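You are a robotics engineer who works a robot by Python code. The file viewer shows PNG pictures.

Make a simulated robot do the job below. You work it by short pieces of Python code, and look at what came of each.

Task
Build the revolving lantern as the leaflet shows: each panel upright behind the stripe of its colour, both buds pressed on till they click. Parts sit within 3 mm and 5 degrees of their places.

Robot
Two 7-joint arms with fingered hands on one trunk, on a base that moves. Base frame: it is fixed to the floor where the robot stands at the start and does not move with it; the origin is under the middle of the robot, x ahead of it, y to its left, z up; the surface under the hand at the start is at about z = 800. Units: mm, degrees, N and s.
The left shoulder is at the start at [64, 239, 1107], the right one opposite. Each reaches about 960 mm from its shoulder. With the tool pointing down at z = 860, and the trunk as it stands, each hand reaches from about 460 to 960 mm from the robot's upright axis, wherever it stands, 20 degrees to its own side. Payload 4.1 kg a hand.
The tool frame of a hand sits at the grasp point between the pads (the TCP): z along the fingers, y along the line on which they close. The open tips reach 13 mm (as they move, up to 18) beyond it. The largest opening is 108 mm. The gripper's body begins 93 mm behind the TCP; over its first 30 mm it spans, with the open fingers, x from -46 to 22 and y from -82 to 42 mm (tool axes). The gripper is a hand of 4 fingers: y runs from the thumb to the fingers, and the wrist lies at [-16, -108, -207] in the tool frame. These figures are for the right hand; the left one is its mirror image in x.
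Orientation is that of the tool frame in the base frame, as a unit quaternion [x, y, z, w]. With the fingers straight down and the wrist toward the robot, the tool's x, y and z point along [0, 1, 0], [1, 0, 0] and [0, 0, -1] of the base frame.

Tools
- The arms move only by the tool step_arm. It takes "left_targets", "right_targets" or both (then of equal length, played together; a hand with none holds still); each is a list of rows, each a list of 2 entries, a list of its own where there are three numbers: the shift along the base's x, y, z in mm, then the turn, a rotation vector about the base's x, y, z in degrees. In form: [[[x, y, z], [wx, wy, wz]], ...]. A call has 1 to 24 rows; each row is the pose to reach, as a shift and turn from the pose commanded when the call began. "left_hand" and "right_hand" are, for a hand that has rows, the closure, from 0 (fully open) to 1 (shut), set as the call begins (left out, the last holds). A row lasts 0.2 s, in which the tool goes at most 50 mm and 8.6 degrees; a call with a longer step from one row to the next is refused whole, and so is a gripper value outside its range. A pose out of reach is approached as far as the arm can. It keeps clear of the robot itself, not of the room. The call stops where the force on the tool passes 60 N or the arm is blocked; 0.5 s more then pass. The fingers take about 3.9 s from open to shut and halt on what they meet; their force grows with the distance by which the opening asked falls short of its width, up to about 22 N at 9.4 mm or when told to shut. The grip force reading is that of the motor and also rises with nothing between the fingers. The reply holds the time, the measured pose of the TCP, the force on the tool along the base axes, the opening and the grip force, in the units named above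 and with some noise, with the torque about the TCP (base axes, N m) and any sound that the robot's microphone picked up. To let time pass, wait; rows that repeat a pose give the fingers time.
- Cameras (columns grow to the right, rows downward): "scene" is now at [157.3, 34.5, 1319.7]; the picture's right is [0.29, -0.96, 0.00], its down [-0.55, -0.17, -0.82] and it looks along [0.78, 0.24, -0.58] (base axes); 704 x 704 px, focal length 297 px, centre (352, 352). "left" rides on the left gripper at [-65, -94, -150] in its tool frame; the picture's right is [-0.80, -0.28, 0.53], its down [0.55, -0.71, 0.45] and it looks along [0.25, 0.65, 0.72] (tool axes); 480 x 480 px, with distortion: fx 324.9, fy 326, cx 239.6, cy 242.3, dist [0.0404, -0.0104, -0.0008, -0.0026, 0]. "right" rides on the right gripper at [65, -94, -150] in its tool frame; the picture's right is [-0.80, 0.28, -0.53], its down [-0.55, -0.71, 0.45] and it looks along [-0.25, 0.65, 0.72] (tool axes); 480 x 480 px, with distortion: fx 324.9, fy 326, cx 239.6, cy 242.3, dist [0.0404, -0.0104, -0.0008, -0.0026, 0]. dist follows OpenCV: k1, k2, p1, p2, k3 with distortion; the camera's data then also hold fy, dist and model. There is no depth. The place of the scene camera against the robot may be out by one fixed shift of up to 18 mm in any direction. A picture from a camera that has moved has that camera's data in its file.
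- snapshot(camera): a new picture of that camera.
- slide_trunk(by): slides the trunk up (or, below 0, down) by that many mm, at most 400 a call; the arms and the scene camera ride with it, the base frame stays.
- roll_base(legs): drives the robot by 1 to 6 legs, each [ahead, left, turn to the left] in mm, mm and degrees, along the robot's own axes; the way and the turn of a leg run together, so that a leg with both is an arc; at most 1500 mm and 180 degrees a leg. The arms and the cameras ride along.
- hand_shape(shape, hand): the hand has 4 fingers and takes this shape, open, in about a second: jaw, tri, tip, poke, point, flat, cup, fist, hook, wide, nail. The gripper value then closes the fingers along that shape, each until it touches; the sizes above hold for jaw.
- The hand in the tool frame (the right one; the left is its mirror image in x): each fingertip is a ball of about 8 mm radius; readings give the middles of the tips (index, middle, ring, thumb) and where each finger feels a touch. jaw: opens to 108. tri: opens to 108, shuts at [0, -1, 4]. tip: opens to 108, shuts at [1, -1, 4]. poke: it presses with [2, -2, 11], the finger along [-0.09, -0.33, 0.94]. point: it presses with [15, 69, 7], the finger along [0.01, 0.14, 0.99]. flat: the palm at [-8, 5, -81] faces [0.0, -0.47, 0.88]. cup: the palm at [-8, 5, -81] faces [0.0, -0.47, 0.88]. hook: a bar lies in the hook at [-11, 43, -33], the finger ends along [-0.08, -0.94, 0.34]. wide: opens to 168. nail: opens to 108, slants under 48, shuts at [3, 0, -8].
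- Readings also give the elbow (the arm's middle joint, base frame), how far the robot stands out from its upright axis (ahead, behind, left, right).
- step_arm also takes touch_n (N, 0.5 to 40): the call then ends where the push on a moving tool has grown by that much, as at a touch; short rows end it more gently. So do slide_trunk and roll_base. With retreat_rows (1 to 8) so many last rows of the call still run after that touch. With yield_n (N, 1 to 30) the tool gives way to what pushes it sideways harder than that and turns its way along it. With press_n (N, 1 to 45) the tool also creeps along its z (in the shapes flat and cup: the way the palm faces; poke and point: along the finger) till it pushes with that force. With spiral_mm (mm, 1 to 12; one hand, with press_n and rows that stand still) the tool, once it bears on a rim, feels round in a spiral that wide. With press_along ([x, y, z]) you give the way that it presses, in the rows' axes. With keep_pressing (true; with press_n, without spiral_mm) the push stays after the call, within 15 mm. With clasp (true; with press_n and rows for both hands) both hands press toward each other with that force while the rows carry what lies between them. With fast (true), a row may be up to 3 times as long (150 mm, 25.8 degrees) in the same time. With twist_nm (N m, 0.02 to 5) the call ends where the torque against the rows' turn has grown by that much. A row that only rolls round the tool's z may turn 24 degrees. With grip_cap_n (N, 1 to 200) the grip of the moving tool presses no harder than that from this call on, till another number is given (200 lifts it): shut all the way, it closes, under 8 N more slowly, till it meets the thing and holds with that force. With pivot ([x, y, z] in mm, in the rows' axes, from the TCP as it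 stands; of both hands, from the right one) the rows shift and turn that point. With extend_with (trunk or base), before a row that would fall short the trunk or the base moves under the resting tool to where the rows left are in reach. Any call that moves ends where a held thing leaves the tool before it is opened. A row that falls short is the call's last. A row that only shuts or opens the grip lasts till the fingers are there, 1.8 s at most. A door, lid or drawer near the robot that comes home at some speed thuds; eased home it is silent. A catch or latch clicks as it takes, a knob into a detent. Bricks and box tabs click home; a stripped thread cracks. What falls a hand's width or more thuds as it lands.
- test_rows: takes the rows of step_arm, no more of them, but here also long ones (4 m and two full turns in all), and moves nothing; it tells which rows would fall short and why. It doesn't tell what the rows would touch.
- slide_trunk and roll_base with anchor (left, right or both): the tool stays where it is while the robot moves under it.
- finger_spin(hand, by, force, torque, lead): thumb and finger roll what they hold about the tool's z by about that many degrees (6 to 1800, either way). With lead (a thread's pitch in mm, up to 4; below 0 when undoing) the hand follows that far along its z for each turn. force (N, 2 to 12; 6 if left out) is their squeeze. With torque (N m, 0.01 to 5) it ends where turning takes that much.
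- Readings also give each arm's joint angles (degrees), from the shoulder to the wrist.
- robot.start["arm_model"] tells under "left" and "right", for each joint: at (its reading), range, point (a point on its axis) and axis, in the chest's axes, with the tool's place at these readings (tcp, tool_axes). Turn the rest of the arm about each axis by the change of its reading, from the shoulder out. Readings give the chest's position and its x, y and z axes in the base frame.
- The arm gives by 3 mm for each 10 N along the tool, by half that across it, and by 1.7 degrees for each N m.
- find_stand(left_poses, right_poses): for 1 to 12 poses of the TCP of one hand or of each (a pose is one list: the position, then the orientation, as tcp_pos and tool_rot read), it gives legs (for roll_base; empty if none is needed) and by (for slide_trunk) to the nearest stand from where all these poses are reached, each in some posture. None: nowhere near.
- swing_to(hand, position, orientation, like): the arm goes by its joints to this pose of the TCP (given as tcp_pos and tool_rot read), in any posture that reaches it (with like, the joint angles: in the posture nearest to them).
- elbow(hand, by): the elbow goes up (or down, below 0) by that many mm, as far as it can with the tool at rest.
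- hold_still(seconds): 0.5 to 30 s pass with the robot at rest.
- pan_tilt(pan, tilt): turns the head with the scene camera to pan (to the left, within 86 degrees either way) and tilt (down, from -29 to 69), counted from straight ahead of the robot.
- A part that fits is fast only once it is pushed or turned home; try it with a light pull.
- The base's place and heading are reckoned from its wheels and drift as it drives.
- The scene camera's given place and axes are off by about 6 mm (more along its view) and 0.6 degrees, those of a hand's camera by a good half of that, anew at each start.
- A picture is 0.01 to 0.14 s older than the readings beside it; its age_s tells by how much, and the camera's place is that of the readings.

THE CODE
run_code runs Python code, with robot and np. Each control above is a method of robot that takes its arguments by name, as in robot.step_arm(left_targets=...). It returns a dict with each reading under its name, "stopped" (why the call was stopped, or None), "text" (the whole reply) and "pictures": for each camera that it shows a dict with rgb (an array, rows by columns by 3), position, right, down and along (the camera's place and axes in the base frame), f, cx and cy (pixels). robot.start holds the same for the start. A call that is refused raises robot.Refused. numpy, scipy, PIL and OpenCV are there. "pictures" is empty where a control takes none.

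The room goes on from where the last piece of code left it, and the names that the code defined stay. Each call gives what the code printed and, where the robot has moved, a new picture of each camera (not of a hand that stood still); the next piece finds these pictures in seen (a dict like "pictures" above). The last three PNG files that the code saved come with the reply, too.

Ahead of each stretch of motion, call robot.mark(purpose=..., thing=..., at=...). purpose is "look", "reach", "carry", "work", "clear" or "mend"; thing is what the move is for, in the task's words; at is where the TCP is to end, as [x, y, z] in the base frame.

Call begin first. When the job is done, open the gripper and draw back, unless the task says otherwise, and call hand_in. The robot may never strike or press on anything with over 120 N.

Request:
begin()

```text
The code runs in /workdir/runs/start0.
time_s: 0.0
left_tcp_pos: [414.0, 533.8, 1089.7]
left_tool_rot: [0.707, 0.707, 0.0, 0.0]
left_contact_force: [0.2, -0.3, -0.2]
left_ft_torque: [-0.01, 0.02, 0.04]
left_gripper_width: 107.4
left_finger_force: 0.1
left_shape: jaw
left_fingertips: [[-8.8, 60.3, 3.4], [9.8, 62.2, 4.5], [28.4, 62.1, -0.3], [7.1, -60.8, 2.0]]
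left_joint angles: [-15.1, 82.5, 54.5, 128.1, 90.6, -93.5, 29.0]
left_elbow: [44.2, 618.9, 1082.6]
right_tcp_pos: [669.8, 73.2, 1141.4]
right_tool_rot: [0.707, 0.707, -0.001, 0.0]
right_contact_force: [0.3, -0.5, -0.3]
right_ft_torque: [0.0, 0.0, 0.0]
right_gripper_width: 107.7
right_finger_force: 0.0
right_shape: jaw
right_fingertips: [[8.7, 61.0, 3.5], [-9.9, 61.9, 3.9], [-27.3, 61.9, -0.7], [-6.8, -60.1, 1.6]]
right_joint angles: [100.4, 28.1, -59.7, 91.7, 66.2, -99.8, 79.6]
right_elbow: [462.5, -249.6, 1223.6]
trunk travel left (down, up): [-613.0, 327.0]
robot x, y, heading: [-0.6, -2.6, 0.3]
stands out: [753.0, 289.0, 694.0, 320.0]
chest position: [3.6, 2.4, 1105.6]
chest axes: [[1.0, 0.0, -0.0033], [0.0, 1.0, -0.0023], [0.0033, 0.0023, 1.0]]
head pan, tilt: [17.0, 34.9]
at 0 s; pictures: scene, right, left
```

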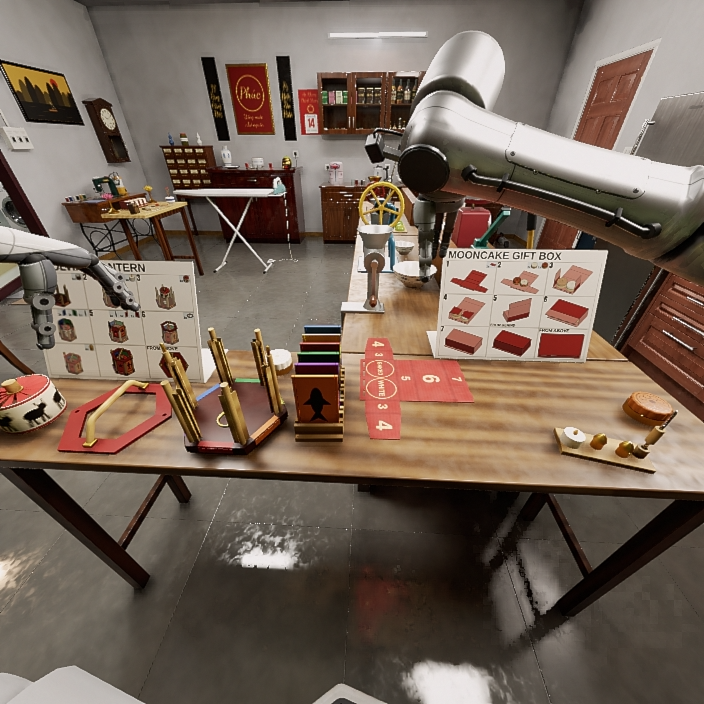

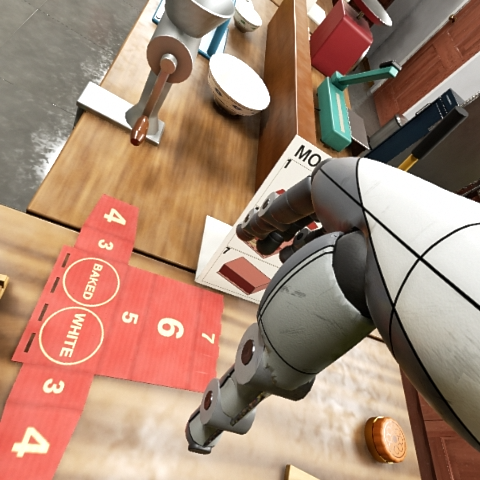

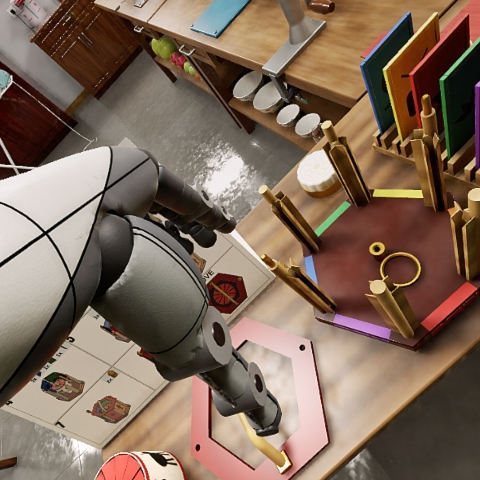

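```python
from PIL import Image
import os
print(os.getcwd())
print(robot.start.keys())
for k,p in robot.start['pictures'].items():
    print(k,{a:(b if a!='rgb' else b.shape) for a,b in p.items()})
print(robot.start['arm_model'])
def crop(p,box,s,name):
    im=Image.fromarray(p['rgb'] if isinstance(p,dict) else p).crop(box)
    im=im.resize((int(im.width*s),int(im.height*s)),Image.LANCZOS); im.save(name)
S=robot.start['pictures']['scene']
crop(S,(0,230,360,490),3.5,'a.png')
crop(S,(520,370,704,490),6,'b.png')
crop(robot.start['pictures']['left'],(0,0,480,480),2.5,'c.png')
```

```text
/workdir/runs/start0
dict_keys(['stopped', 'text', 'time_s', 'left_tcp_pos', 'left_tool_rot', 'left_contact_force', 'left_ft_torque', 'left_gripper_width', 'left_finger_force', 'left_shape', 'left_fingertips', 'left_joint angles', 'left_elbow', 'right_tcp_pos', 'right_tool_rot', 'right_contact_force', 'right_ft_torque', 'right_gripper_width', 'right_finger_force', 'right_shape', 'right_fingertips', 'right_joint angles', 'right_elbow', 'trunk travel left (down, up)', 'robot x, y, heading', 'stands out', 'chest position', 'chest axes', 'head pan, tilt', 'pictures', 'arm_model'])
scene {'position': array([ 157.3,   34.5, 1319.7]), 'right': array([ 0.2928, -0.9562,  0.0012]), 'down': array([-0.5503, -0.1696, -0.8176]), 'along': array([ 0.782 ,  0.2387, -0.5758]), 'f': 297.0, 'cx': 352.0, 'cy': 352.0, 'age_s': 0.02, 'rgb': (704, 704, 3)}
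right {'position': array([ 577.4,  139.4, 1292.7]), 'right': array([ 0.2841, -0.7969,  0.5332]), 'down': array([-0.7061, -0.5502, -0.446 ]), 'along': array([ 0.6487, -0.2498, -0.7189]), 'f': 324.9, 'cx': 239.6, 'cy': 242.3, 'fy': 326.0, 'dist': array([ 0.0404, -0.0104, -0.0008, -0.0026,  0.    ]), 'model': 'radial', 'age_s': 0.043, 'rgb': (480, 480, 3)}
left {'position': array([ 318.8,  466.5, 1241.1]), 'right': array([-0.2825, -0.7989, -0.531 ]), 'down': array([-0.7074,  0.5474, -0.4472]), 'along': array([ 0.6479,  0.2493, -0.7198]), 'f': 324.9, 'cx': 239.6, 'cy': 242.3, 'fy': 326.0, 'dist': array([ 0.0404, -0.0104, -0.0008, -0.0026,  0.    ]), 'model': 'radial', 'age_s': 0.032, 'rgb': (480, 480, 3)}
{'left': {'at': [-15.08, 82.46, 54.51, 128.12, 90.6, -93.49, 28.98], 'range': [[-66.0, 170.0], [-23.0, 147.0], [-147.0, 147.0], [2.0, 144.0], [-164.0, 164.0], [-115.0, 115.0], [-172.0, 172.0]], 'point': [[66.4, 163.1, 0.9], [60.7, 236.5, 1.8], [48.3, 349.9, -11.5], [42.9, 619.5, -22.2], [124.3, 595.8, 48.2], [297.0, 543.7, 196.9], [330.4, 543.9, 153.1]], 'axis': [[0.001, -0.9547, -0.2977], [0.9664, 0.0774, -0.2452], [0.1084, -0.9874, 0.1155], [0.6515, -0.0172, -0.7585], [-0.6577, 0.4856, -0.5759], [-0.3851, -0.8738, -0.2971], [-0.6062, -0.0033, 0.7953]], 'slides': [False, False, False, False, False, False, False], 'tcp': [406.4, 528.3, -9.6], 'tool_axes': [[-0.0003, 1.0, 0.0039], [1.0, 0.0003, 0.0055], [0.0055, 0.0039, -1.0]]}, 'right': {'at': [100.43, 28.14, -59.72, 91.74, 66.21, -99.78, 79.56], 'range': [[-66.0, 170.0], [-23.0, 147.0], [-147.0, 147.0], [2.0, 144.0], [-164.0, 164.0], [-115.0, 115.0], [-172.0, 172.0]], 'point': [[66.4, -168.2, 0.1], [87.7, -234.3, 24.6], [198.5, -249.1, 50.9], [459.3, -253.4, 120.2], [494.0, -154.2, 153.8], [553.9, 51.1, 248.0], [587.2, 51.2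, 204.2]], 'axis': [[-0.001, -0.956, 0.2933], [0.1842, -0.2885, -0.9396], [0.9648, -0.1294, 0.2288], [-0.2536, -0.2292, 0.9398], [0.0398, 0.9682, 0.2469], [0.7821, -0.184, 0.5954], [0.6061, 0.0025, -0.7954]], 'slides': [False, False, False, False, False, False, False], 'tcp': [663.2, 68.0, 41.7], 'tool_axes': [[0.0007, 1.0, 0.0036], [1.0, -0.0007, 0.0054], [0.0054, 0.0036, -1.0]]}}
at 0 s; pictures: a.png, b.png, c.png
```

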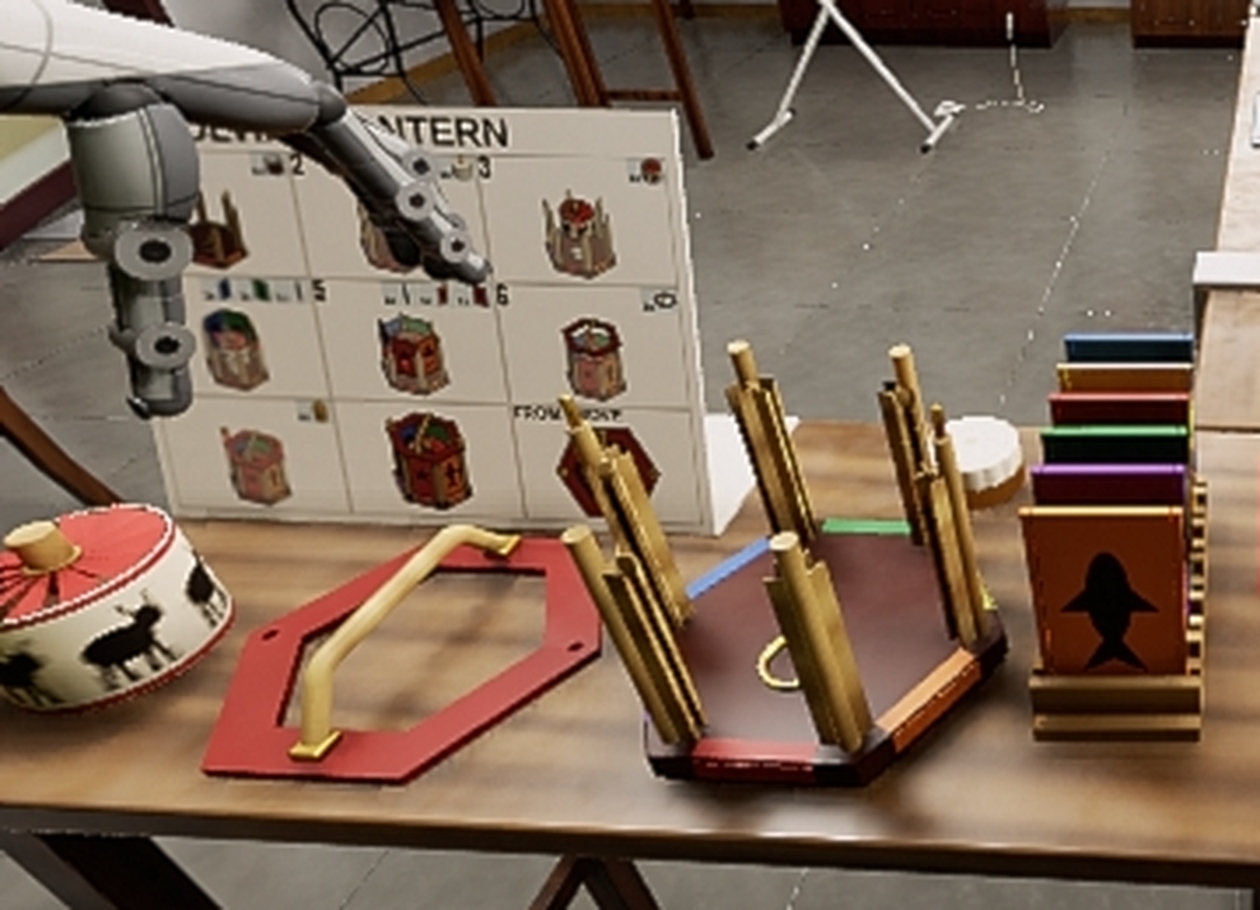

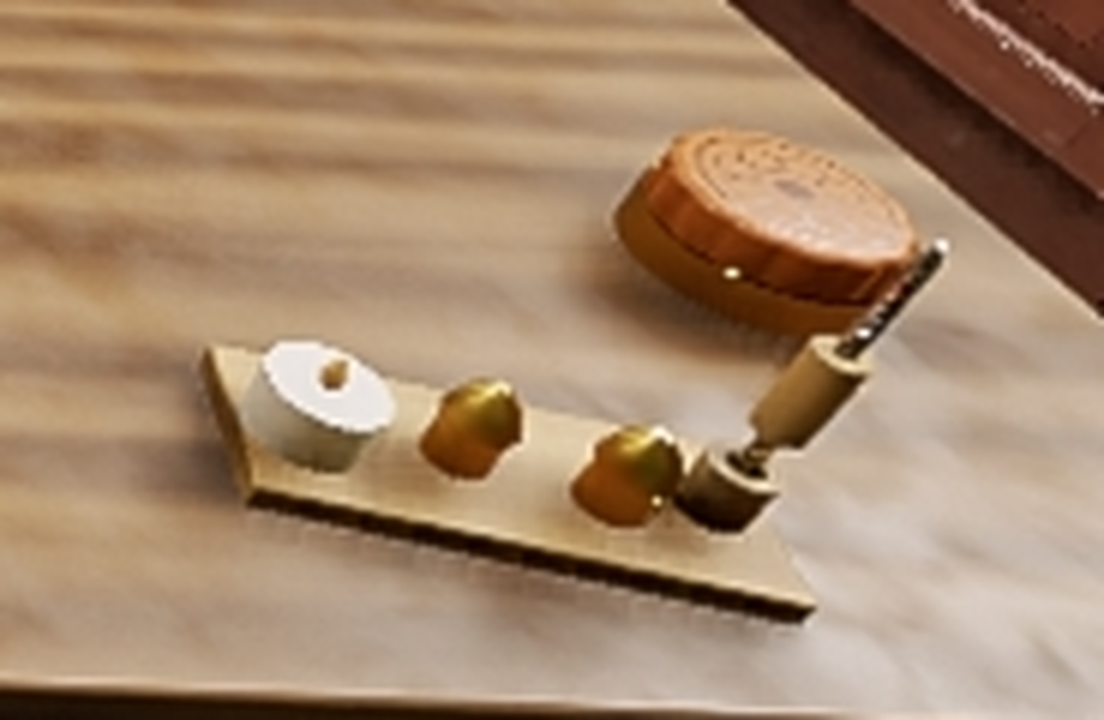

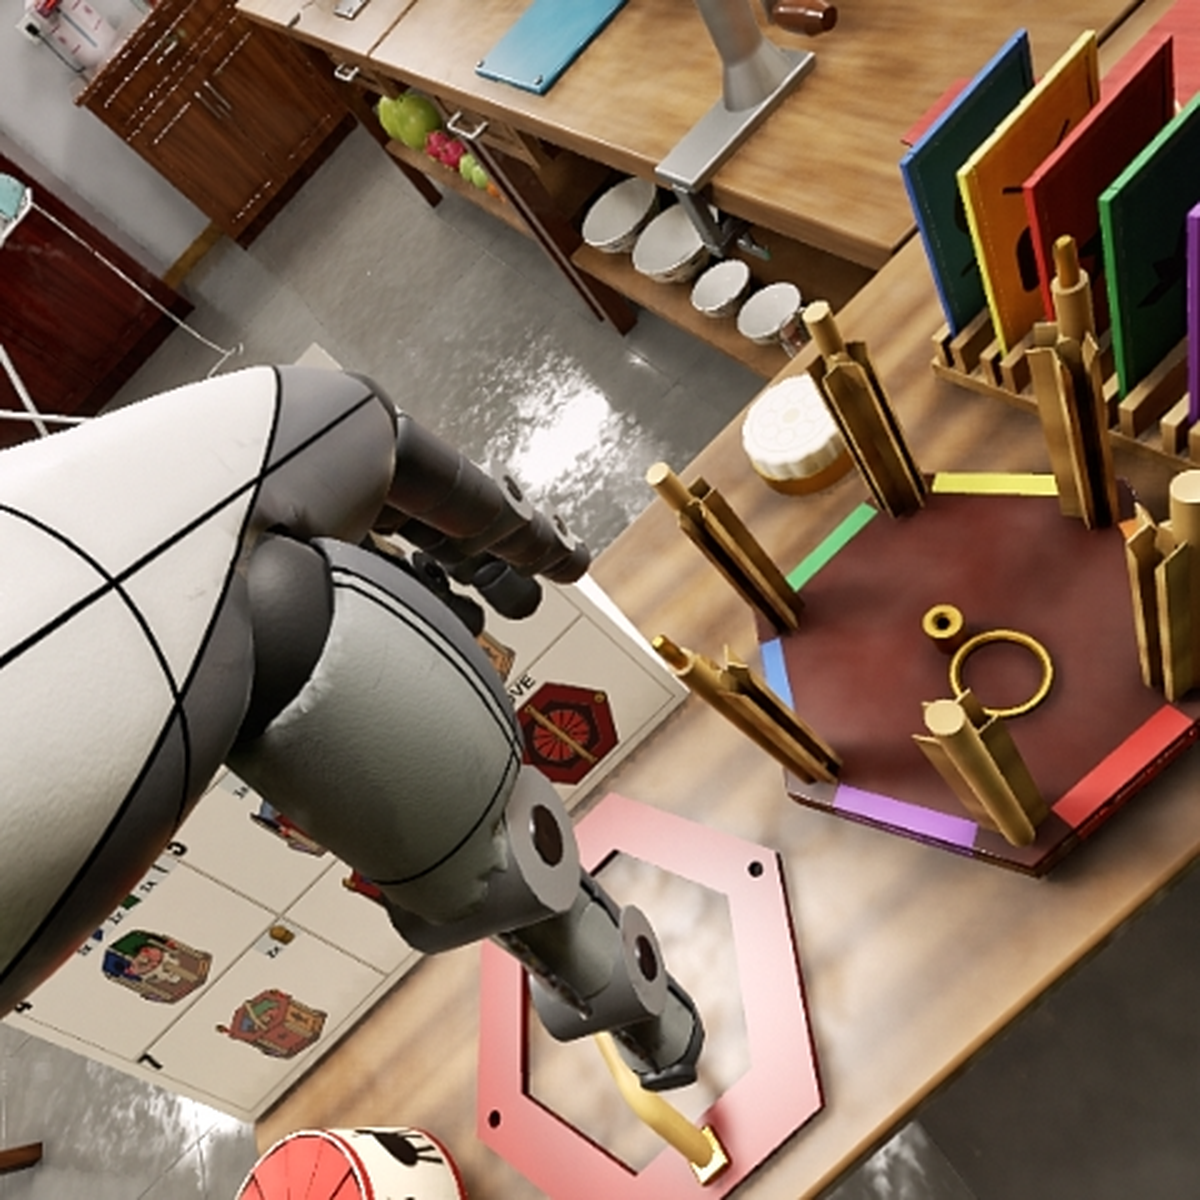

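```python
import cv2
from scipy.spatial.transform import Rotation as Rot
np.set_printoptions(precision=1,suppress=True,linewidth=150)
def camR(p): return np.array([p['right'],p['down'],p['along']],float).T
def Kof(p): return np.array([[p['f'],0,p['cx']],[0,p.get('fy',p['f']),p['cy']],[0,0,1.]])
def ray(p,uv):
    if 'dist' in p:
        n=cv2.undistortPoints(np.array([[uv]],float),Kof(p),np.array(p['dist'],float))[0,0]
    else: n=[(uv[0]-p['cx'])/p['f'],(uv[1]-p['cy'])/p['f']]
    d=camR(p)@np.array([n[0],n[1],1.]); return d/np.linalg.norm(d)
def onz(p,uv,z):
    d=ray(p,uv); o=np.array(p['position'],float); return o+d*(z-o[2])/d[2]
def proj(p,X):
    X=np.atleast_2d(np.array(X,float)); c=(X-np.array(p['position']))@camR(p)
    x=c[:,0]/c[:,2]; y=c[:,1]/c[:,2]
    if 'dist' in p:
        k1,k2,p1,p2,k3=p['dist']; r2=x*x+y*y; g=1+k1*r2+k2*r2*r2+k3*r2**3
        x,y=x*g+2*p1*x*y+p2*(r2+2*x*x), y*g+p1*(r2+2*y*y)+2*p2*x*y
    return np.stack([p['f']*x+p['cx'],p.get('fy',p['f'])*y+p['cy']],1)
def tri(obs):
    A=np.zeros((3,3));b=np.zeros(3)
    for p,uv in obs:
        d=ray(p,uv);M=np.eye(3)-np.outer(d,d);A+=M;b+=M@np.array(p['position'])
    X=np.linalg.solve(A,b)
    return X,[np.round(proj(p,X)[0]-uv,1) for p,uv in obs]
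L0=robot.start['pictures']['left'];R0=robot.start['pictures']['right'];S0=S
for n,uv,z in [('tableedge L',(0,462),800),('table edge R',(700,492),800),('far edge',(230,351),800),('far edge R',(620,361),800),('candle',(574,434),825),('bud1',(598,445),808),('bud2',(622,453),808),('spindle',(640,454),808),('base',(228,420),812),('rack front',(318,441),800),('lid',(120,418),803),('drum',(22,415),800),('leaflet BL',(48,378),800),('leaflet BR',(205,382),800)]:
    print(n,onz(S0,uv,z))
a=lambda x,y:(x/3.5,230+y/3.5); c=lambda x,y:(x/2.5,y/2.5)
for n,u,v in [('pegL',a(566,398),c(661,640)),('post bg',a(738,345),c(657,472)),('post gy',a(900,350),c(817,312)),('pegR',a(937,407),c(1064,241)),('post or',a(784,540),c(1187,487)),('post rp',a(576,535),c(944,716)),('hole L',a(270,634),c(494,1118)),('hole R',a(575,647),c(755,868))]:
    print(n,tri([(S0,u),(L0,v)]))
```

```text
tableedge L [293.8 807.6 800. ]
table edge R [ 626.  -486.2  800. ]
far edge [758.6 607.2 800. ]
far edge R [1049.8 -511.   800. ]
candle [ 681.8 -288.6  825. ]
bud1 [ 682.2 -339.   808. ]
bud2 [ 674.  -378.5  808. ]
spindle [ 681.9 -412.2  808. ]
base [512.2 432.9 812. ]
rack front [526.7 222.7 800. ]
lid [450.9 680.3 803. ]
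drum [392.7 910.5 800. ]
leaflet BL [505.1 998.1 800. ]
leaflet BR [615.9 582.5 800. ]
pegL (array([509.6, 532.7, 996.3]), [array([-0.8,  1.2]), array([-1. , -2.6])])
post bg (array([612.5, 506.1, 975.7]), [array([-0.6,  1.5]), array([-1.4, -2.7])])
post gy (array([638.9, 404.5, 974.3]), [array([-0.5,  1.7]), array([-1.5, -3.2])])
pegR (array([564.4, 331.3, 993.5]), [array([-0.6,  1.7]), array([-1.5, -3.7])])
post or (array([463.1, 362.2, 974.2]), [array([-1. ,  1.4]), array([-1.5, -3.4])])
post rp (array([435.1, 462. , 976.4]), [array([-0.9,  0.9]), array([-0.9, -2.5])])
hole L (array([433.2, 786.1, 809.8]), [array([-0.5,  0.2]), array([ 0.1, -0.7])])
hole R (array([486. , 589.1, 804.7]), [array([-0.5,  0.4]), array([-0.2, -0.9])])
at 0 s; pictures: none, as the robot has not moved
```

```python
from scipy.optimize import least_squares
AM=robot.start['arm_model']
def fk(side,q,full=False):
    m=AM[side];R=np.eye(3);t=np.zeros(3);pts=[]
    for i in range(7):
        p=np.array(m['point'][i]);ax=np.array(m['axis'][i]);ax=ax/np.linalg.norm(ax)
        pts.append(R@p+t)
        Ri=Rot.from_rotvec(ax*np.radians(q[i]-m['at'][i])).as_matrix()
        t=R@(p-Ri@p)+t;R=R@Ri
    P=R@np.array(m['tcp'])+t;T=R@np.array(m['tool_axes']).T
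    return (P,T,np.array(pts)) if full else (P,T)
DOWN=np.array([[0,1,0],[1,0,0],[0,0,-1.]]).T
def Rz(a): return Rot.from_euler('z',a,degrees=True).as_matrix()
def Rx(a): return Rot.from_euler('x',a,degrees=True).as_matrix()
def Ry(a): return Rot.from_euler('y',a,degrees=True).as_matrix()
def ik(side,P,T,q0,w=0.02):
    rg=np.array(AM[side]['range']);mid=rg.mean(1);h=(rg[:,1]-rg[:,0])/2
    def f(q):
        p,t=fk(side,q)
        return np.r_[p-P,np.degrees(Rot.from_matrix(t@T.T).as_rotvec())*3,0.5*((q-mid)/h)**3]
    s=least_squares(f,np.clip(q0,rg[:,0]+1,rg[:,1]-1),bounds=(rg[:,0],rg[:,1]),max_nfev=40)
    return s.x,np.linalg.norm(s.fun[:6]),np.min(h-abs(s.x-mid))
import time
t0=time.time()
for (su,sv,dz) in [(100,110,100),(100,110,200)]:
  print('stand',su,sv,dz)
  for side,n,u,v,z,yaw in [('right','spindle',558,-569,860,-30),('right','spindle',558,-569,860,0),('right','lantern',628,286,860,0),('right','lantern',628,286,830,60),('right','rack',590,85,945,0),('right','rackup',590,85,1130,0),('right','pan',628,286,1130,0),('right','pan',628,286,1130,60),('right','pan',628,286,1130,120),('right','pan',718,286,1130,180),('right','pan',628,286,1130,-60),('left','drum',607,784,880,0),('left','rackup',590,85,1130,0),('left','pan',628,286,1130,0),('left','pan',628,286,1130,60),('left','pan',628,286,1130,-60),('left','pan',628,286,1130,-120)]:
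    P=np.array([u-su,v-sv,z-1105.6-dz]);q,e,mg=ik(side,P,Rz(yaw)@DOWN,AM[side]['at'])
    print(side,n,yaw,q,round(e,1),round(mg),'elbow',fk(side,q,True)[2][3]+[su,sv,1105.6+dz])
print(time.time()-t0)
for uv in [(72,667),(342,684),(120,695)]:
    for z in (200,400,600): print(uv,onz(S0,uv,z))
```

```text
stand 100 110 100
right spindle -30 [ -3.6 103.6 -43.3 106.   28.7 -24.8  94.3] 0.0 38 elbow [ 184.9 -509.6 1272.4]
right spindle 0 [  7.7 105.  -50.9 102.8  83.9  -8.9  17.3] 0.0 41 elbow [ 194.  -507.3 1283.2]
right lantern 0 [ 77.1   8.5 -91.5 100.8  37.5 -90.8 113.7] 0.0 24 elbow [ 552.1  -66.7 1116.5]
right lantern 60 [ 62.5  17.7 -80.2 101.   38.7 -57.1  42.8] 0.0 41 elbow [ 528.7 -152.3 1045.5]
right rack 0 [ 77.1  40.2 -89.1 138.3  38.6 -96.7 115.6] 0.0 6 elbow [ 543.3 -266.2 1181. ]
right rackup 0 [  90.7   45.   -64.3  139.8   69.4 -104.5  109.5] 0.0 4 elbow [ 539.6 -266.7 1290.3]
right pan 0 [113.8  20.9 -83.5 108.5  75.1 -86.4 113.2] 0.0 29 elbow [ 535.7  -70.3 1385.3]
right pan 60 [ 93.6  27.7 -66.2 110.2  73.1 -67.7  46.1] 0.0 34 elbow [ 568.  -153.6 1276.4]
right pan 120 [ 93.   20.6 -56.7  85.2 114.3 -76.3 -35.5] 0.0 39 elbow [ 570.2 -110.6 1263.7]
right pan 180 [ 115.8  -12.1 -126.2    8.   164.  -115.   172. ] 158.5 0 elbow [ 483.2  113.6 1293.1]
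right pan -60 [ 126.3    5.4  -91.6   81.2  109.1 -102.8  152.7] 0.0 12 elbow [ 480.8   46.4 1415.2]
left drum 0 [ -5.2  65.1  12.3  95.6  66.9 -61.8  -1.7] 0.0 48 elbow [ 173.   697.6 1050.6]
left rackup 0 [110.   43.8 -83.5 135.8  73.4 -87.1 117.5] 0.0 8 elbow [ 519.8  437.4 1398.2]
left pan 0 [-44.7 144.7  55.4 135.8  72.8 -53.3  95.8] 0.0 2 elbow [ 341.6  569.6 1459.2]
left pan 60 [-66.  147.   85.4 131.9  87.7 -91.8 142.3] 41.0 0 elbow [ 392.9  572.5 1403.7]
left pan -60 [ 65.2  74.2 -40.4 130.5  96.7 -67.5  12.9] 0.0 13 elbow [ 400.9  660.6 1242.5]
left pan -120 [ 79.9  66.1 -53.4 106.5 133.5 -85.3 -57.3] 0.0 30 elbow [ 457.3  609.7 1278.3]
stand 100 110 200
right spindle -30 [  1.7  89.7 -51.   95.7  17.6 -25.   96.5] 0.0 48 elbow [ 191.  -514.3 1279. ]
right spindle 0 [  9.2  92.3 -59.5  92.2  54.6  -3.1  38.7] 0.0 52 elbow [ 205.7 -514.2 1297. ]
right lantern 0 [ 62.1   4.1 -92.   89.   23.3 -86.7 107.1] 0.0 27 elbow [ 508.9  -66.5 1118.7]
right lantern 60 [ 51.5  12.6 -80.4  89.2  31.4 -50.8  35.4] 0.0 36 elbow [ 484.4 -138.6 1074.9]
right rack 0 [ 60.1  35.6 -89.9 129.4  21.5 -96.  108.1] 0.0 15 elbow [ 509.3 -270.  1165.7]
right rackup 0 [ 86.5  43.8 -81.1 141.5  53.4 -97.6 115.3] 0.0 2 elbow [ 543.9 -268.  1352.2]
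right pan 0 [108.   17.  -92.7 110.1  65.6 -81.7 120.6] 0.0 33 elbow [ 551.1  -57.6 1436.1]
right pan 60 [ 85.4  25.7 -74.  111.7  60.9 -62.9  49.1] 0.0 32 elbow [ 570.7 -157.8 1312.9]
right pan 120 [ 85.   19.3 -62.2  88.4 107.6 -70.4 -37.7] 0.0 42 elbow [ 571.5 -118.1 1303.7]
right pan 180 [ 105.2  -16.1 -127.5    2.   164.  -115.   172. ] 149.1 0 elbow [ 487.8  115.4 1324.1]
right pan -60 [ 112.9    2.   -90.4   84.4   97.5 -103.9  160.1] 0.0 11 elbow [ 518.7   43.5 1431.5]
left drum 0 [ -1.8  52.8  11.5  87.2  59.  -59.4 -11.2] 0.0 56 elbow [ 187.4  656.2 1080.1]
left rackup 0 [-66.  147.   64.3 142.6  41.  -41.9 121.3] 117.5 0 elbow [ 395.4  577.7 1493.6]
left pan 0 [-64.6 147.   57.6 136.8  49.8 -55.7 107.8] 0.0 0 elbow [ 393.3  578.1 1496. ]
left pan 60 [-66.  147.   68.3 136.7  75.  -76.1 149.2] 58.4 0 elbow [ 395.2  576.5 1495.5]
left pan -60 [ 54.6  72.1 -46.4 133.3  82.7 -60.3  12.8] 0.0 11 elbow [ 391.6  666.4 1290.6]
left pan -120 [ 63.6  60.9 -46.  110.4 120.8 -84.6 -57.2] 0.0 30 elbow [ 457.4  613.1 1287.9]
1.500128984451294
(72, 667) [ 97.1 779.1 200. ]
(72, 667) [107.8 646.1 400. ]
(72, 667) [118.6 513.1 600. ]
(342, 684) [275.3  95.6 200. ]
(342, 684) [254.2  84.7 400. ]
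(342, 684) [233.1  73.8 600. ]
(120, 695) [ 96.7 615.9 200. ]
(120, 695) [107.6 512.1 400. ]
(120, 695) [118.4 408.2 600. ]
at 0 s; pictures: none, as the robot has not moved
```

```python
def snap(cam,n=6):
    ps=[]
    for i in range(n):
        r=robot.snapshot(camera=cam); ps.append(r['pictures'][cam])
    p=dict(ps[-1]); p['rgb']=np.clip(np.mean([x['rgb'].astype(float) for x in ps],0)+.5,0,255).astype(np.uint8)
    for k in ('position','right','down','along'): p[k]=np.mean([x[k] for x in ps],0)
    p['sd']=np.std([x['position'] for x in ps],0); p['r']={k:v for k,v in r.items() if k!='pictures'}
    return p
S0=snap('scene',8);L0=snap('left');R0=snap('right')
print(S0['position'],S0['sd'],L0['position'],L0['sd'],R0['position'],R0['sd']);print(L0['r'])
crop(S0,(30,250,215,390),7,'a.png')
crop(S0,(340,20,560,300),4.5,'b.png')
crop(L0,(240,80,480,360),4.5,'c.png')
```

```text
[ 157.3   34.5 1319.7] [0. 0. 0.] [ 318.8  466.5 1241.1] [0. 0. 0.] [ 577.4  139.4 1292.7] [0. 0. 0.]
{'stopped': None, 'text': 'taken', 'taken': ''}
at 0 s; pictures: a.png, b.png, c.png
```

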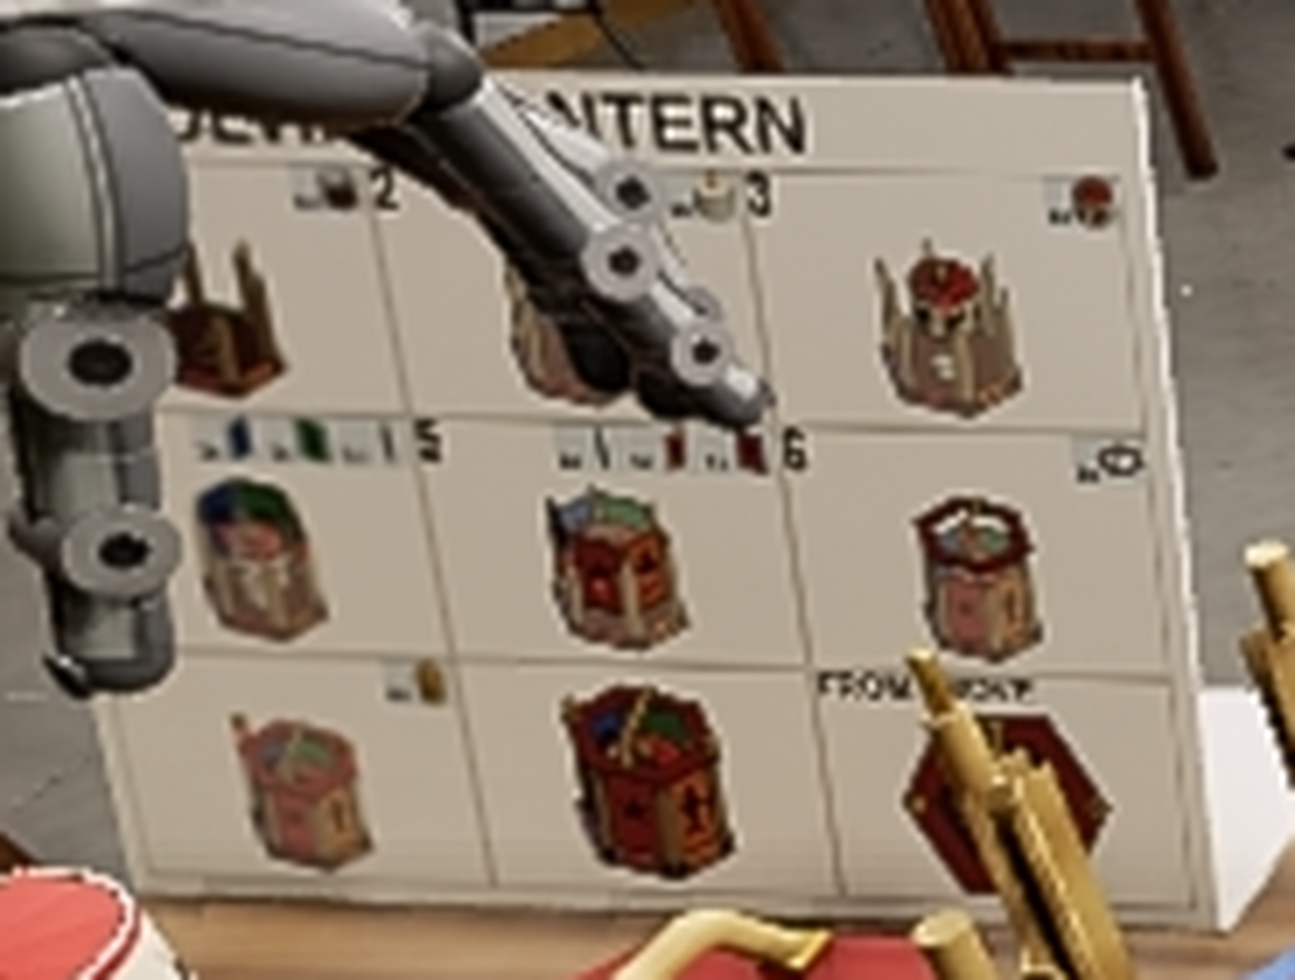

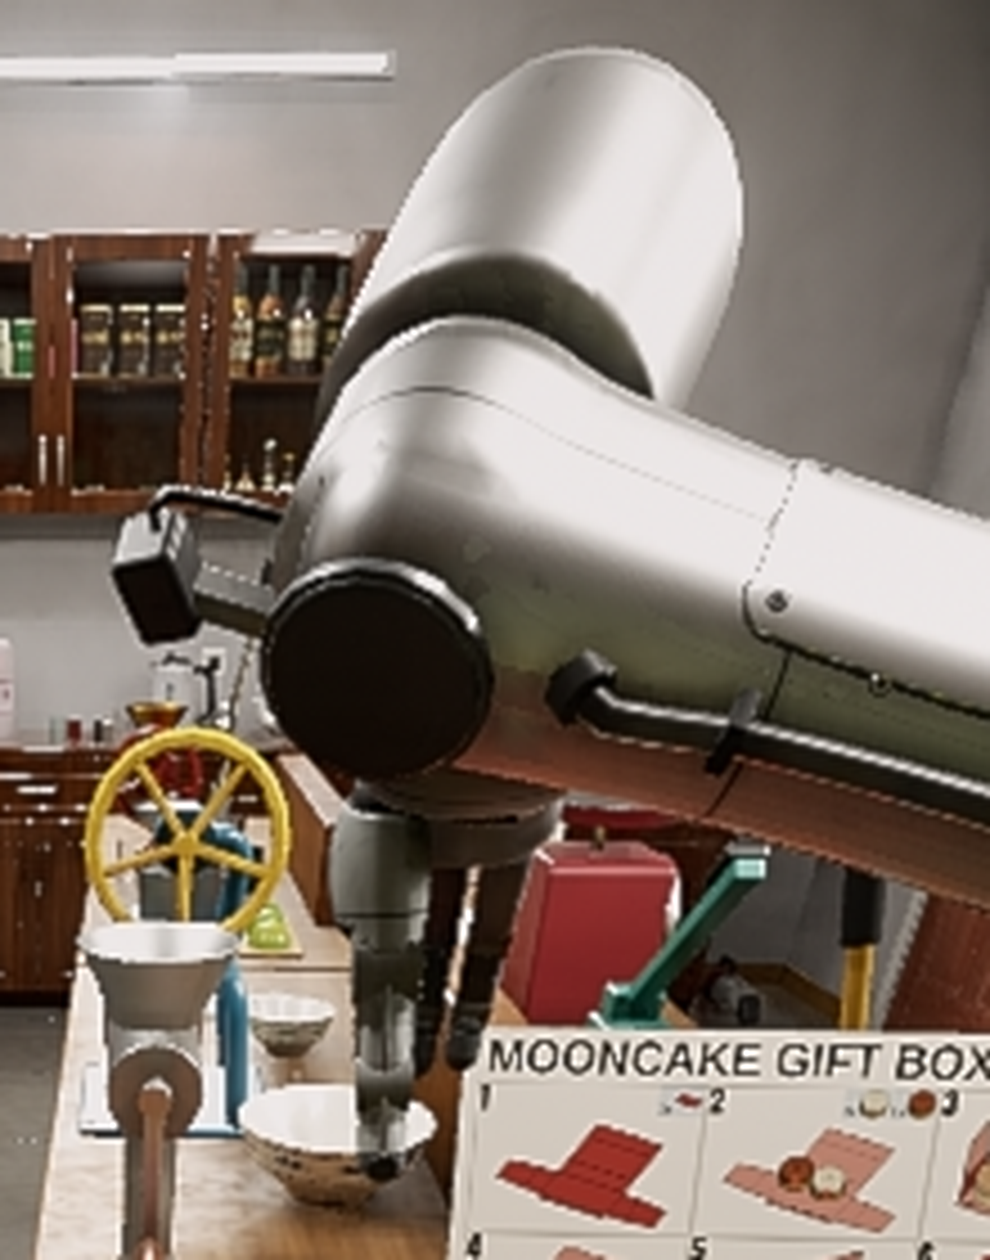

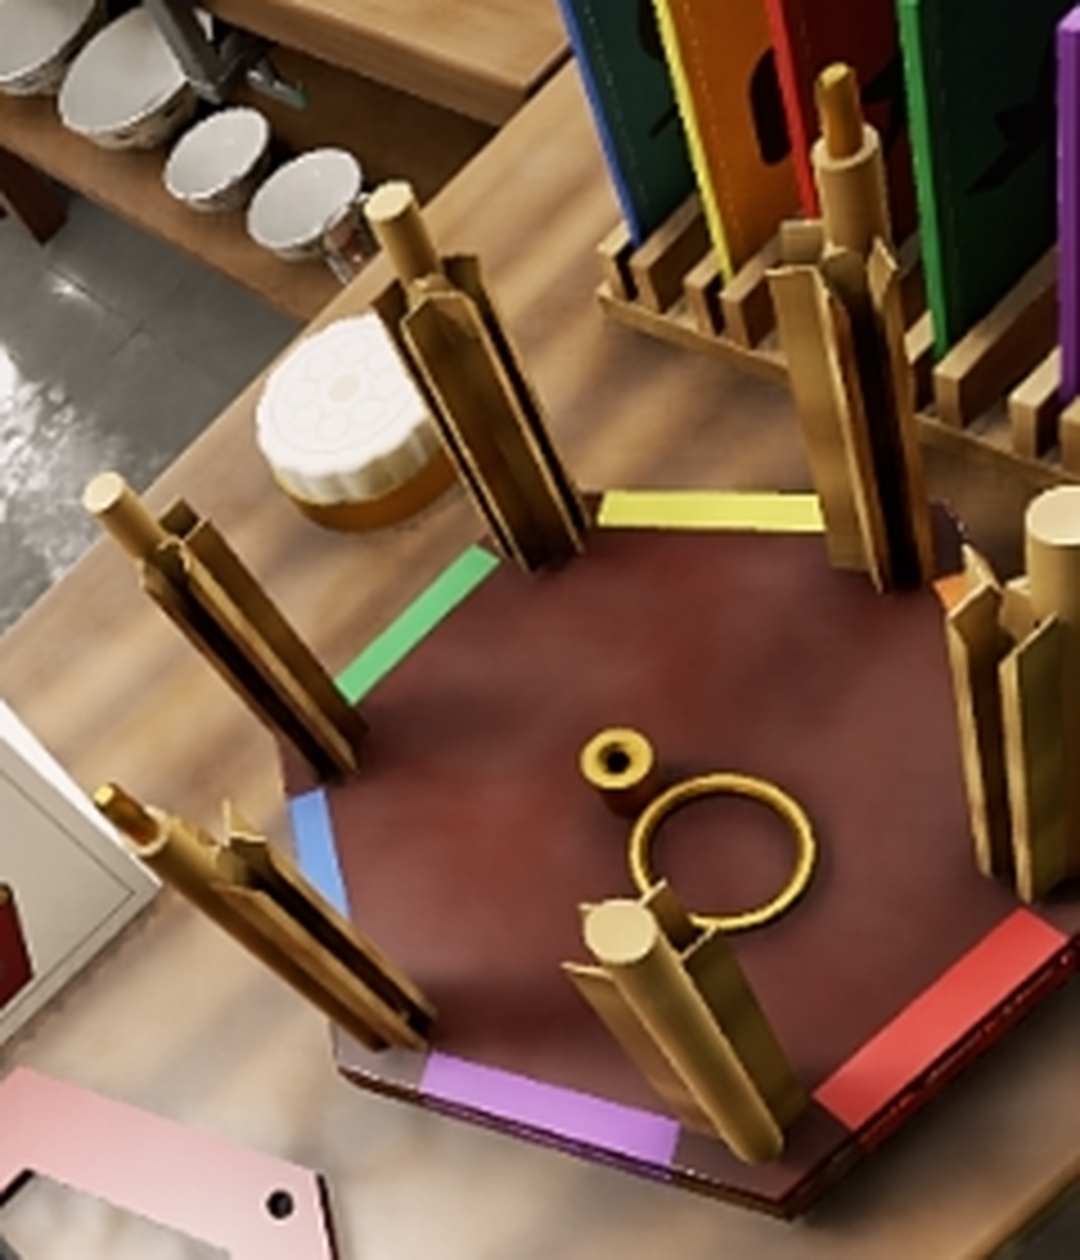

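```python
seeds=[[80,25,-70,100,60,-70,60],[20,60,-30,90,40,-40,30],[90,25,-55,80,120,-80,-60]]
def ikb(side,P,T):
    rs=[ik(side,P,T,s) for s in seeds]; rs.sort(key=lambda r:(r[1]>1,-r[2])); return rs[0]
cases=[('right','spindle',558,-569,860,-30),('right','candle',588,-449,820,-30),('right','lantern',628,286,860,0),('right','lantern',596,286,830,0),('right','lantern',596,286,830,60),('right','rack',590,85,945,0),('right','rackup',590,85,1130,0),('right','rackfar',750,85,1130,0),('right','blue',673,364,1130,60),('right','green',718,286,1130,0),('right','yellow',673,208,1130,-60),('right','yellow',673,208,1130,120),('right','green',718,286,1130,180),('right','purple',583,364,1130,-60),('right','purple',583,364,960,-60),('right','red',538,286,1130,0),('right','orange',583,208,1130,60),('right','budL',628,390,1020,30),('left','drum',607,784,880,0),('left','lid',607,547,850,0),('left','lid',607,547,850,-60),('left','rackup',590,85,1130,0),('left','rackfar',750,85,1130,0),('left','rackfar',750,85,945,0),('left','purple',583,364,1130,-60),('left','yellow',673,208,1130,-60),('left','blue',673,364,1130,-120),('left','blue',673,364,1130,60),('left','green',718,286,1130,-180)]
for (su,sv,dz) in [(60,200,0),(60,200,100)]:
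  print('stand',su,sv,dz)
  for side,n,u,v,z,yaw in cases:
    P=np.array([u-su,v-sv,z-1105.6-dz]);q,e,mg=ikb(side,P,Rz(yaw)@DOWN)
    print(side,n,yaw,q,round(e,1),round(mg),'elbow',fk(side,q,True)[2][3]+[su,sv,1105.6+dz])
```

```text
stand 60 200 0
right spindle -30 [ -9.3  83.4   6.4  91.2  63.7 -55.7  34.2] 0.0 53 elbow [ 129.5 -423.3 1061.3]
right candle -30 [ -4.1  82.1  -7.3 106.9  48.2 -58.6  57.6] 0.0 37 elbow [ 144.5 -420.9 1046.3]
right lantern 0 [ 89.1  26.5 -90.9 115.   48.9 -86.  113.2] 0.0 29 elbow [ 531.   -66.6 1130.4]
right lantern 0 [ 90.3  25.  -97.  118.8  46.7 -85.1 121. ] 0.0 25 elbow [ 531.6  -56.  1132.6]
right lantern 60 [ 69.   34.1 -75.2 117.7  50.  -60.2  42.4] 0.0 26 elbow [ 500.1 -153.5 1022.7]
right rack 0 [  64.8   51.2  -57.1  140.8   49.5 -104.2   91.5] 0.0 3 elbow [ 454.4 -258.5 1054.5]
right rackup 0 [ 99.4  63.5 -61.3 133.4  82.5 -94.8  91.4] 0.0 11 elbow [ 425.6 -262.8 1264.9]
right rackfar 0 [100.8  54.7 -72.2 103.8  75.7 -83.3  72.3] 0.0 32 elbow [ 461.9 -213.8 1259.2]
right blue 60 [104.4  28.6 -64.9  88.9  91.2 -67.   26.8] 0.0 48 elbow [ 512.5  -48.1 1250.1]
right green 0 [118.4  32.5 -87.4  93.   83.7 -77.3  87.6] 0.0 38 elbow [ 476.1  -47.1 1331.3]
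right yellow -60 [ 130.8   28.3 -100.9   90.   108.6  -99.   135.8] 0.0 16 elbow [ 434.8   -0.8 1387.6]
right yellow 120 [100.1  36.8 -58.   72.2 130.7 -91.2 -53.2] 0.0 24 elbow [ 508.5 -109.  1239. ]
right green 180 [ 119.4    8.5  -91.1   26.8  147.8 -115.  -127.7] 44.4 0 elbow [ 470.6  106.4 1286.5]
right purple -60 [ 136.9    9.3  -93.4   76.8  117.8 -104.9  143.8] 0.0 10 elbow [ 398.   129.4 1378. ]
right purple -60 [ 117.4    5.1  -90.9   87.6  101.8 -102.6  159.9] 0.0 12 elbow [ 472.   123.  1265.7]
right red 0 [129.6  38.7 -85.  122.8  91.5 -80.6 112.1] 0.0 21 elbow [ 423.9  -68.5 1399.1]
right orange 60 [ 89.1  48.6 -46.9 120.9  91.2 -78.6  34.9] 0.0 23 elbow [ 487.1 -202.4 1195.6]
right budL 30 [107.   25.  -82.9 104.7  68.9 -67.5  80.5] 0.0 39 elbow [ 512.5  -19.7 1250.4]
left drum 0 [ -0.8  85.2  -1.2 109.2  71.2 -55.2  23.4] 0.0 35 elbow [ 155.8  818.4 1074.8]
left lid 0 [ 17.6  61.4 -19.1 132.9  40.7 -84.4  50.7] 0.0 11 elbow [247.1 761.5 937.7]
left lid -60 [ 29.7  79.3 -29.7 118.2  96.2 -57.6 -21.9] 0.0 26 elbow [ 256.9  797.7 1061.2]
left rackup 0 [126.8  34.6 -86.5 112.6  88.8 -79.6 105.8] 0.0 31 elbow [ 441.7  439.9 1382. ]
left rackfar 0 [117.1  26.8 -86.5  82.3  83.3 -77.   82.4] 0.0 38 elbow [ 484.9  406.6 1316. ]
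left rackfar 0 [ 99.6  23.7 -89.6  90.7  62.9 -73.9  95.1] 0.0 41 elbow [ 526.1  421.4 1196.9]
left purple -60 [ 71.6  67.1 -27.5 124.2 103.8 -83.6  16.7] 0.0 20 elbow [ 400.   719.4 1154. ]
left yellow -60 [ 90.5  48.2 -51.6 105.   93.8 -75.   19.5] 0.0 39 elbow [ 488.4  591.7 1202.9]
left blue -120 [ 96.   55.6 -59.9  77.5 137.4 -98.3 -63.9] 0.0 17 elbow [ 461.3  621.5 1241.6]
left blue 60 [ 131.    51.7 -108.4  109.1  101.3  -93.7  130.7] 0.0 21 elbow [ 399.2  546.7 1400.4]
left green -180 [ 123.6   23.9 -119.7   43.   164.  -115.  -143.6] 22.3 0 elbow [ 471.6  384.2 1335.8]
stand 60 200 100
right spindle -30 [ -5.8  77.7  -5.9  86.5  56.6 -46.1  36.7] 0.0 57 elbow [ 136.4 -415.6 1117.7]
right candle -30 [  1.3  80.3 -26.9 100.   37.8 -45.9  67.2] 0.0 44 elbow [ 159.4 -416.4 1126.6]
right lantern 0 [ 77.   22.1 -94.2 108.4  36.2 -84.6 112.1] 0.0 30 elbow [ 521.7  -64.1 1139. ]
right lantern 0 [ 72.2  20.5 -95.3 110.3  31.2 -88.  114. ] 0.0 27 elbow [ 512.2  -63.9 1103.5]
right lantern 60 [ 56.   28.9 -75.2 110.2  39.8 -58.   35.7] 0.0 34 elbow [ 465.6 -145.5 1032.8]
right rack 0 [ 59.2  51.3 -71.9 137.7  33.6 -94.7  94.5] 0.0 6 elbow [ 437.2 -267.9 1117.2]
right rackup 0 [  76.6   54.9  -52.3  139.5   65.  -104.7   92.6] 0.0 4 elbow [ 461.6 -257.9 1232.6]
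right rackfar 0 [ 89.9  53.7 -73.  109.7  64.5 -80.5  77.9] 0.0 34 elbow [ 473.5 -227.7 1295.3]
right blue 60 [ 92.4  26.4 -64.8  95.5  77.9 -65.7  30.9] 0.0 49 elbow [ 529.5  -58.2 1266.7]
right green 0 [109.7  31.1 -90.   99.4  72.7 -75.1  95.9] 0.0 40 elbow [ 503.4  -54.9 1374.7]
right yellow -60 [118.4  27.7 -96.5  97.4  98.5 -99.5 146.1] 0.0 16 elbow [ 482.6  -17.  1419.8]
right yellow 120 [ 91.1  37.4 -60.3  80.9 125.3 -83.4 -54.3] 0.0 32 elbow [ 516.3 -130.3 1281.2]
right green 180 [ 110.5    3.5  -85.6   24.2  137.8 -115.  -129.6] 27.4 0 elbow [ 486.9  121.  1323.2]
right purple -60 [129.4   7.  -95.1  84.7 112.6 -98.8 152.9] 0.0 16 elbow [ 431.2  131.2 1435. ]
right purple -60 [ 106.7    0.7  -94.5   87.1   92.6 -100.7  164.2] 0.0 8 elbow [ 490.7  128.8 1288.8]
right red 0 [107.4  32.1 -77.2 129.   73.8 -95.  119.5] 0.0 15 elbow [ 505.2  -64.2 1368.3]
right orange 60 [ 77.4  46.5 -50.7 127.5  78.  -75.8  36.6] 0.0 17 elbow [ 489.4 -212.2 1218.5]
right budL 30 [ 88.7  19.4 -78.5 104.8  51.7 -75.2  79. ] 0.0 39 elbow [ 531.9  -20.7 1219.9]
left drum 0 [ -0.3  76.8 -10.  105.4  60.9 -49.   23. ] 0.0 39 elbow [ 156.7  808.5 1114.7]
left lid 0 [ 12.   58.9 -28.9 125.9  28.7 -71.8  51.8] 0.0 18 elbow [ 219.9  753.3 1008.8]
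left lid -60 [ 24.4  72.3 -35.1 113.5  87.7 -51.9 -26.1] 0.0 30 elbow [ 255.6  786.4 1106.4]
left rackup 0 [ 127.8   30.5 -100.9  118.8   80.3  -67.3  117.7] 0.0 25 elbow [ 446.5  413.8 1476. ]
left rackfar 0 [108.5  25.9 -88.8  89.1  73.  -74.3  90.7] 0.0 41 elbow [ 509.7  417.7 1360.1]
left rackfar 0 [ 87.   19.5 -88.5  87.8  50.1 -74.4  96. ] 0.0 41 elbow [ 531.5  421.3 1204.6]
left purple -60 [ 59.1  66.9 -30.6 131.4  92.9 -76.3  15.9] 0.0 13 elbow [ 381.8  735.4 1196.6]
left yellow -60 [ 80.7  47.7 -55.3 111.6  83.7 -69.1  21.7] 0.0 32 elbow [ 489.   607.  1240.7]
left blue -120 [ 85.6  56.1 -59.4  86.  131.4 -90.7 -65.8] 0.0 24 elbow [ 463.1  642.5 1284.5]
left blue 60 [ 120.3   50.9 -107.4  116.    92.2  -91.   140.7] 0.0 24 elbow [ 438.5  558.2 1448.3]
left green -180 [ 114.9   18.1 -122.4   38.1  164.  -115.  -146.9] 1.0 0 elbow [ 500.2  364.6 1370.9]
at 0 s; pictures: none, as the robot has not moved
```

```python
robot.mark(purpose="look",thing="the way to the stand before the lantern",at=[414,534,1090])
r=robot.pan_tilt(pan=62,tilt=35)
print(r['text'])
S1=snap('scene',8)
crop(S1,(200,200,560,440),3.5,'a.png')
```

```text
time_s: 1.5
left_tcp_pos: [413.7, 533.4, 1089.4]
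left_tool_rot: [0.707, 0.707, -0.001, 0.0]
left_contact_force: [-0.4, 0.6, -0.6]
left_ft_torque: [0.01, -0.01, 0.0]
left_gripper_width: 107.4
left_finger_force: 0.0
left_shape: jaw
left_fingertips: [[-8.8, 60.3, 3.4], [9.8, 62.2, 4.5], [28.4, 62.1, -0.3], [7.1, -60.8, 2.0]]
left_joint angles: [-15.1, 82.4, 54.5, 128.2, 90.7, -93.5, 29.1]
left_elbow: [44.2, 618.9, 1082.6]
right_tcp_pos: [669.5, 72.8, 1141.3]
right_tool_rot: [0.707, 0.707, -0.001, 0.0]
right_contact_force: [0.6, 0.6, 0.3]
right_ft_torque: [-0.02, -0.01, 0.01]
right_gripper_width: 107.7
right_finger_force: 0.1
right_shape: jaw
right_fingertips: [[8.7, 61.0, 3.5], [-9.9, 61.9, 3.9], [-27.3, 61.9, -0.7], [-6.8, -60.1, 1.6]]
right_joint angles: [100.4, 28.2, -59.7, 91.8, 66.3, -99.9, 79.5]
right_elbow: [462.5, -249.6, 1223.6]
trunk travel left (down, up): [-613.0, 327.0]
robot x, y, heading: [-0.6, -2.6, 0.3]
stands out: [752.0, 289.0, 694.0, 320.0]
chest position: [3.6, 2.5, 1105.6]
chest axes: [[1.0, 0.0, -0.0032], [0.0, 1.0, -0.0023], [0.0032, 0.0023, 1.0]]
head pan, tilt: [61.9, 34.9]
at 2 s; pictures: scene, a.png
```

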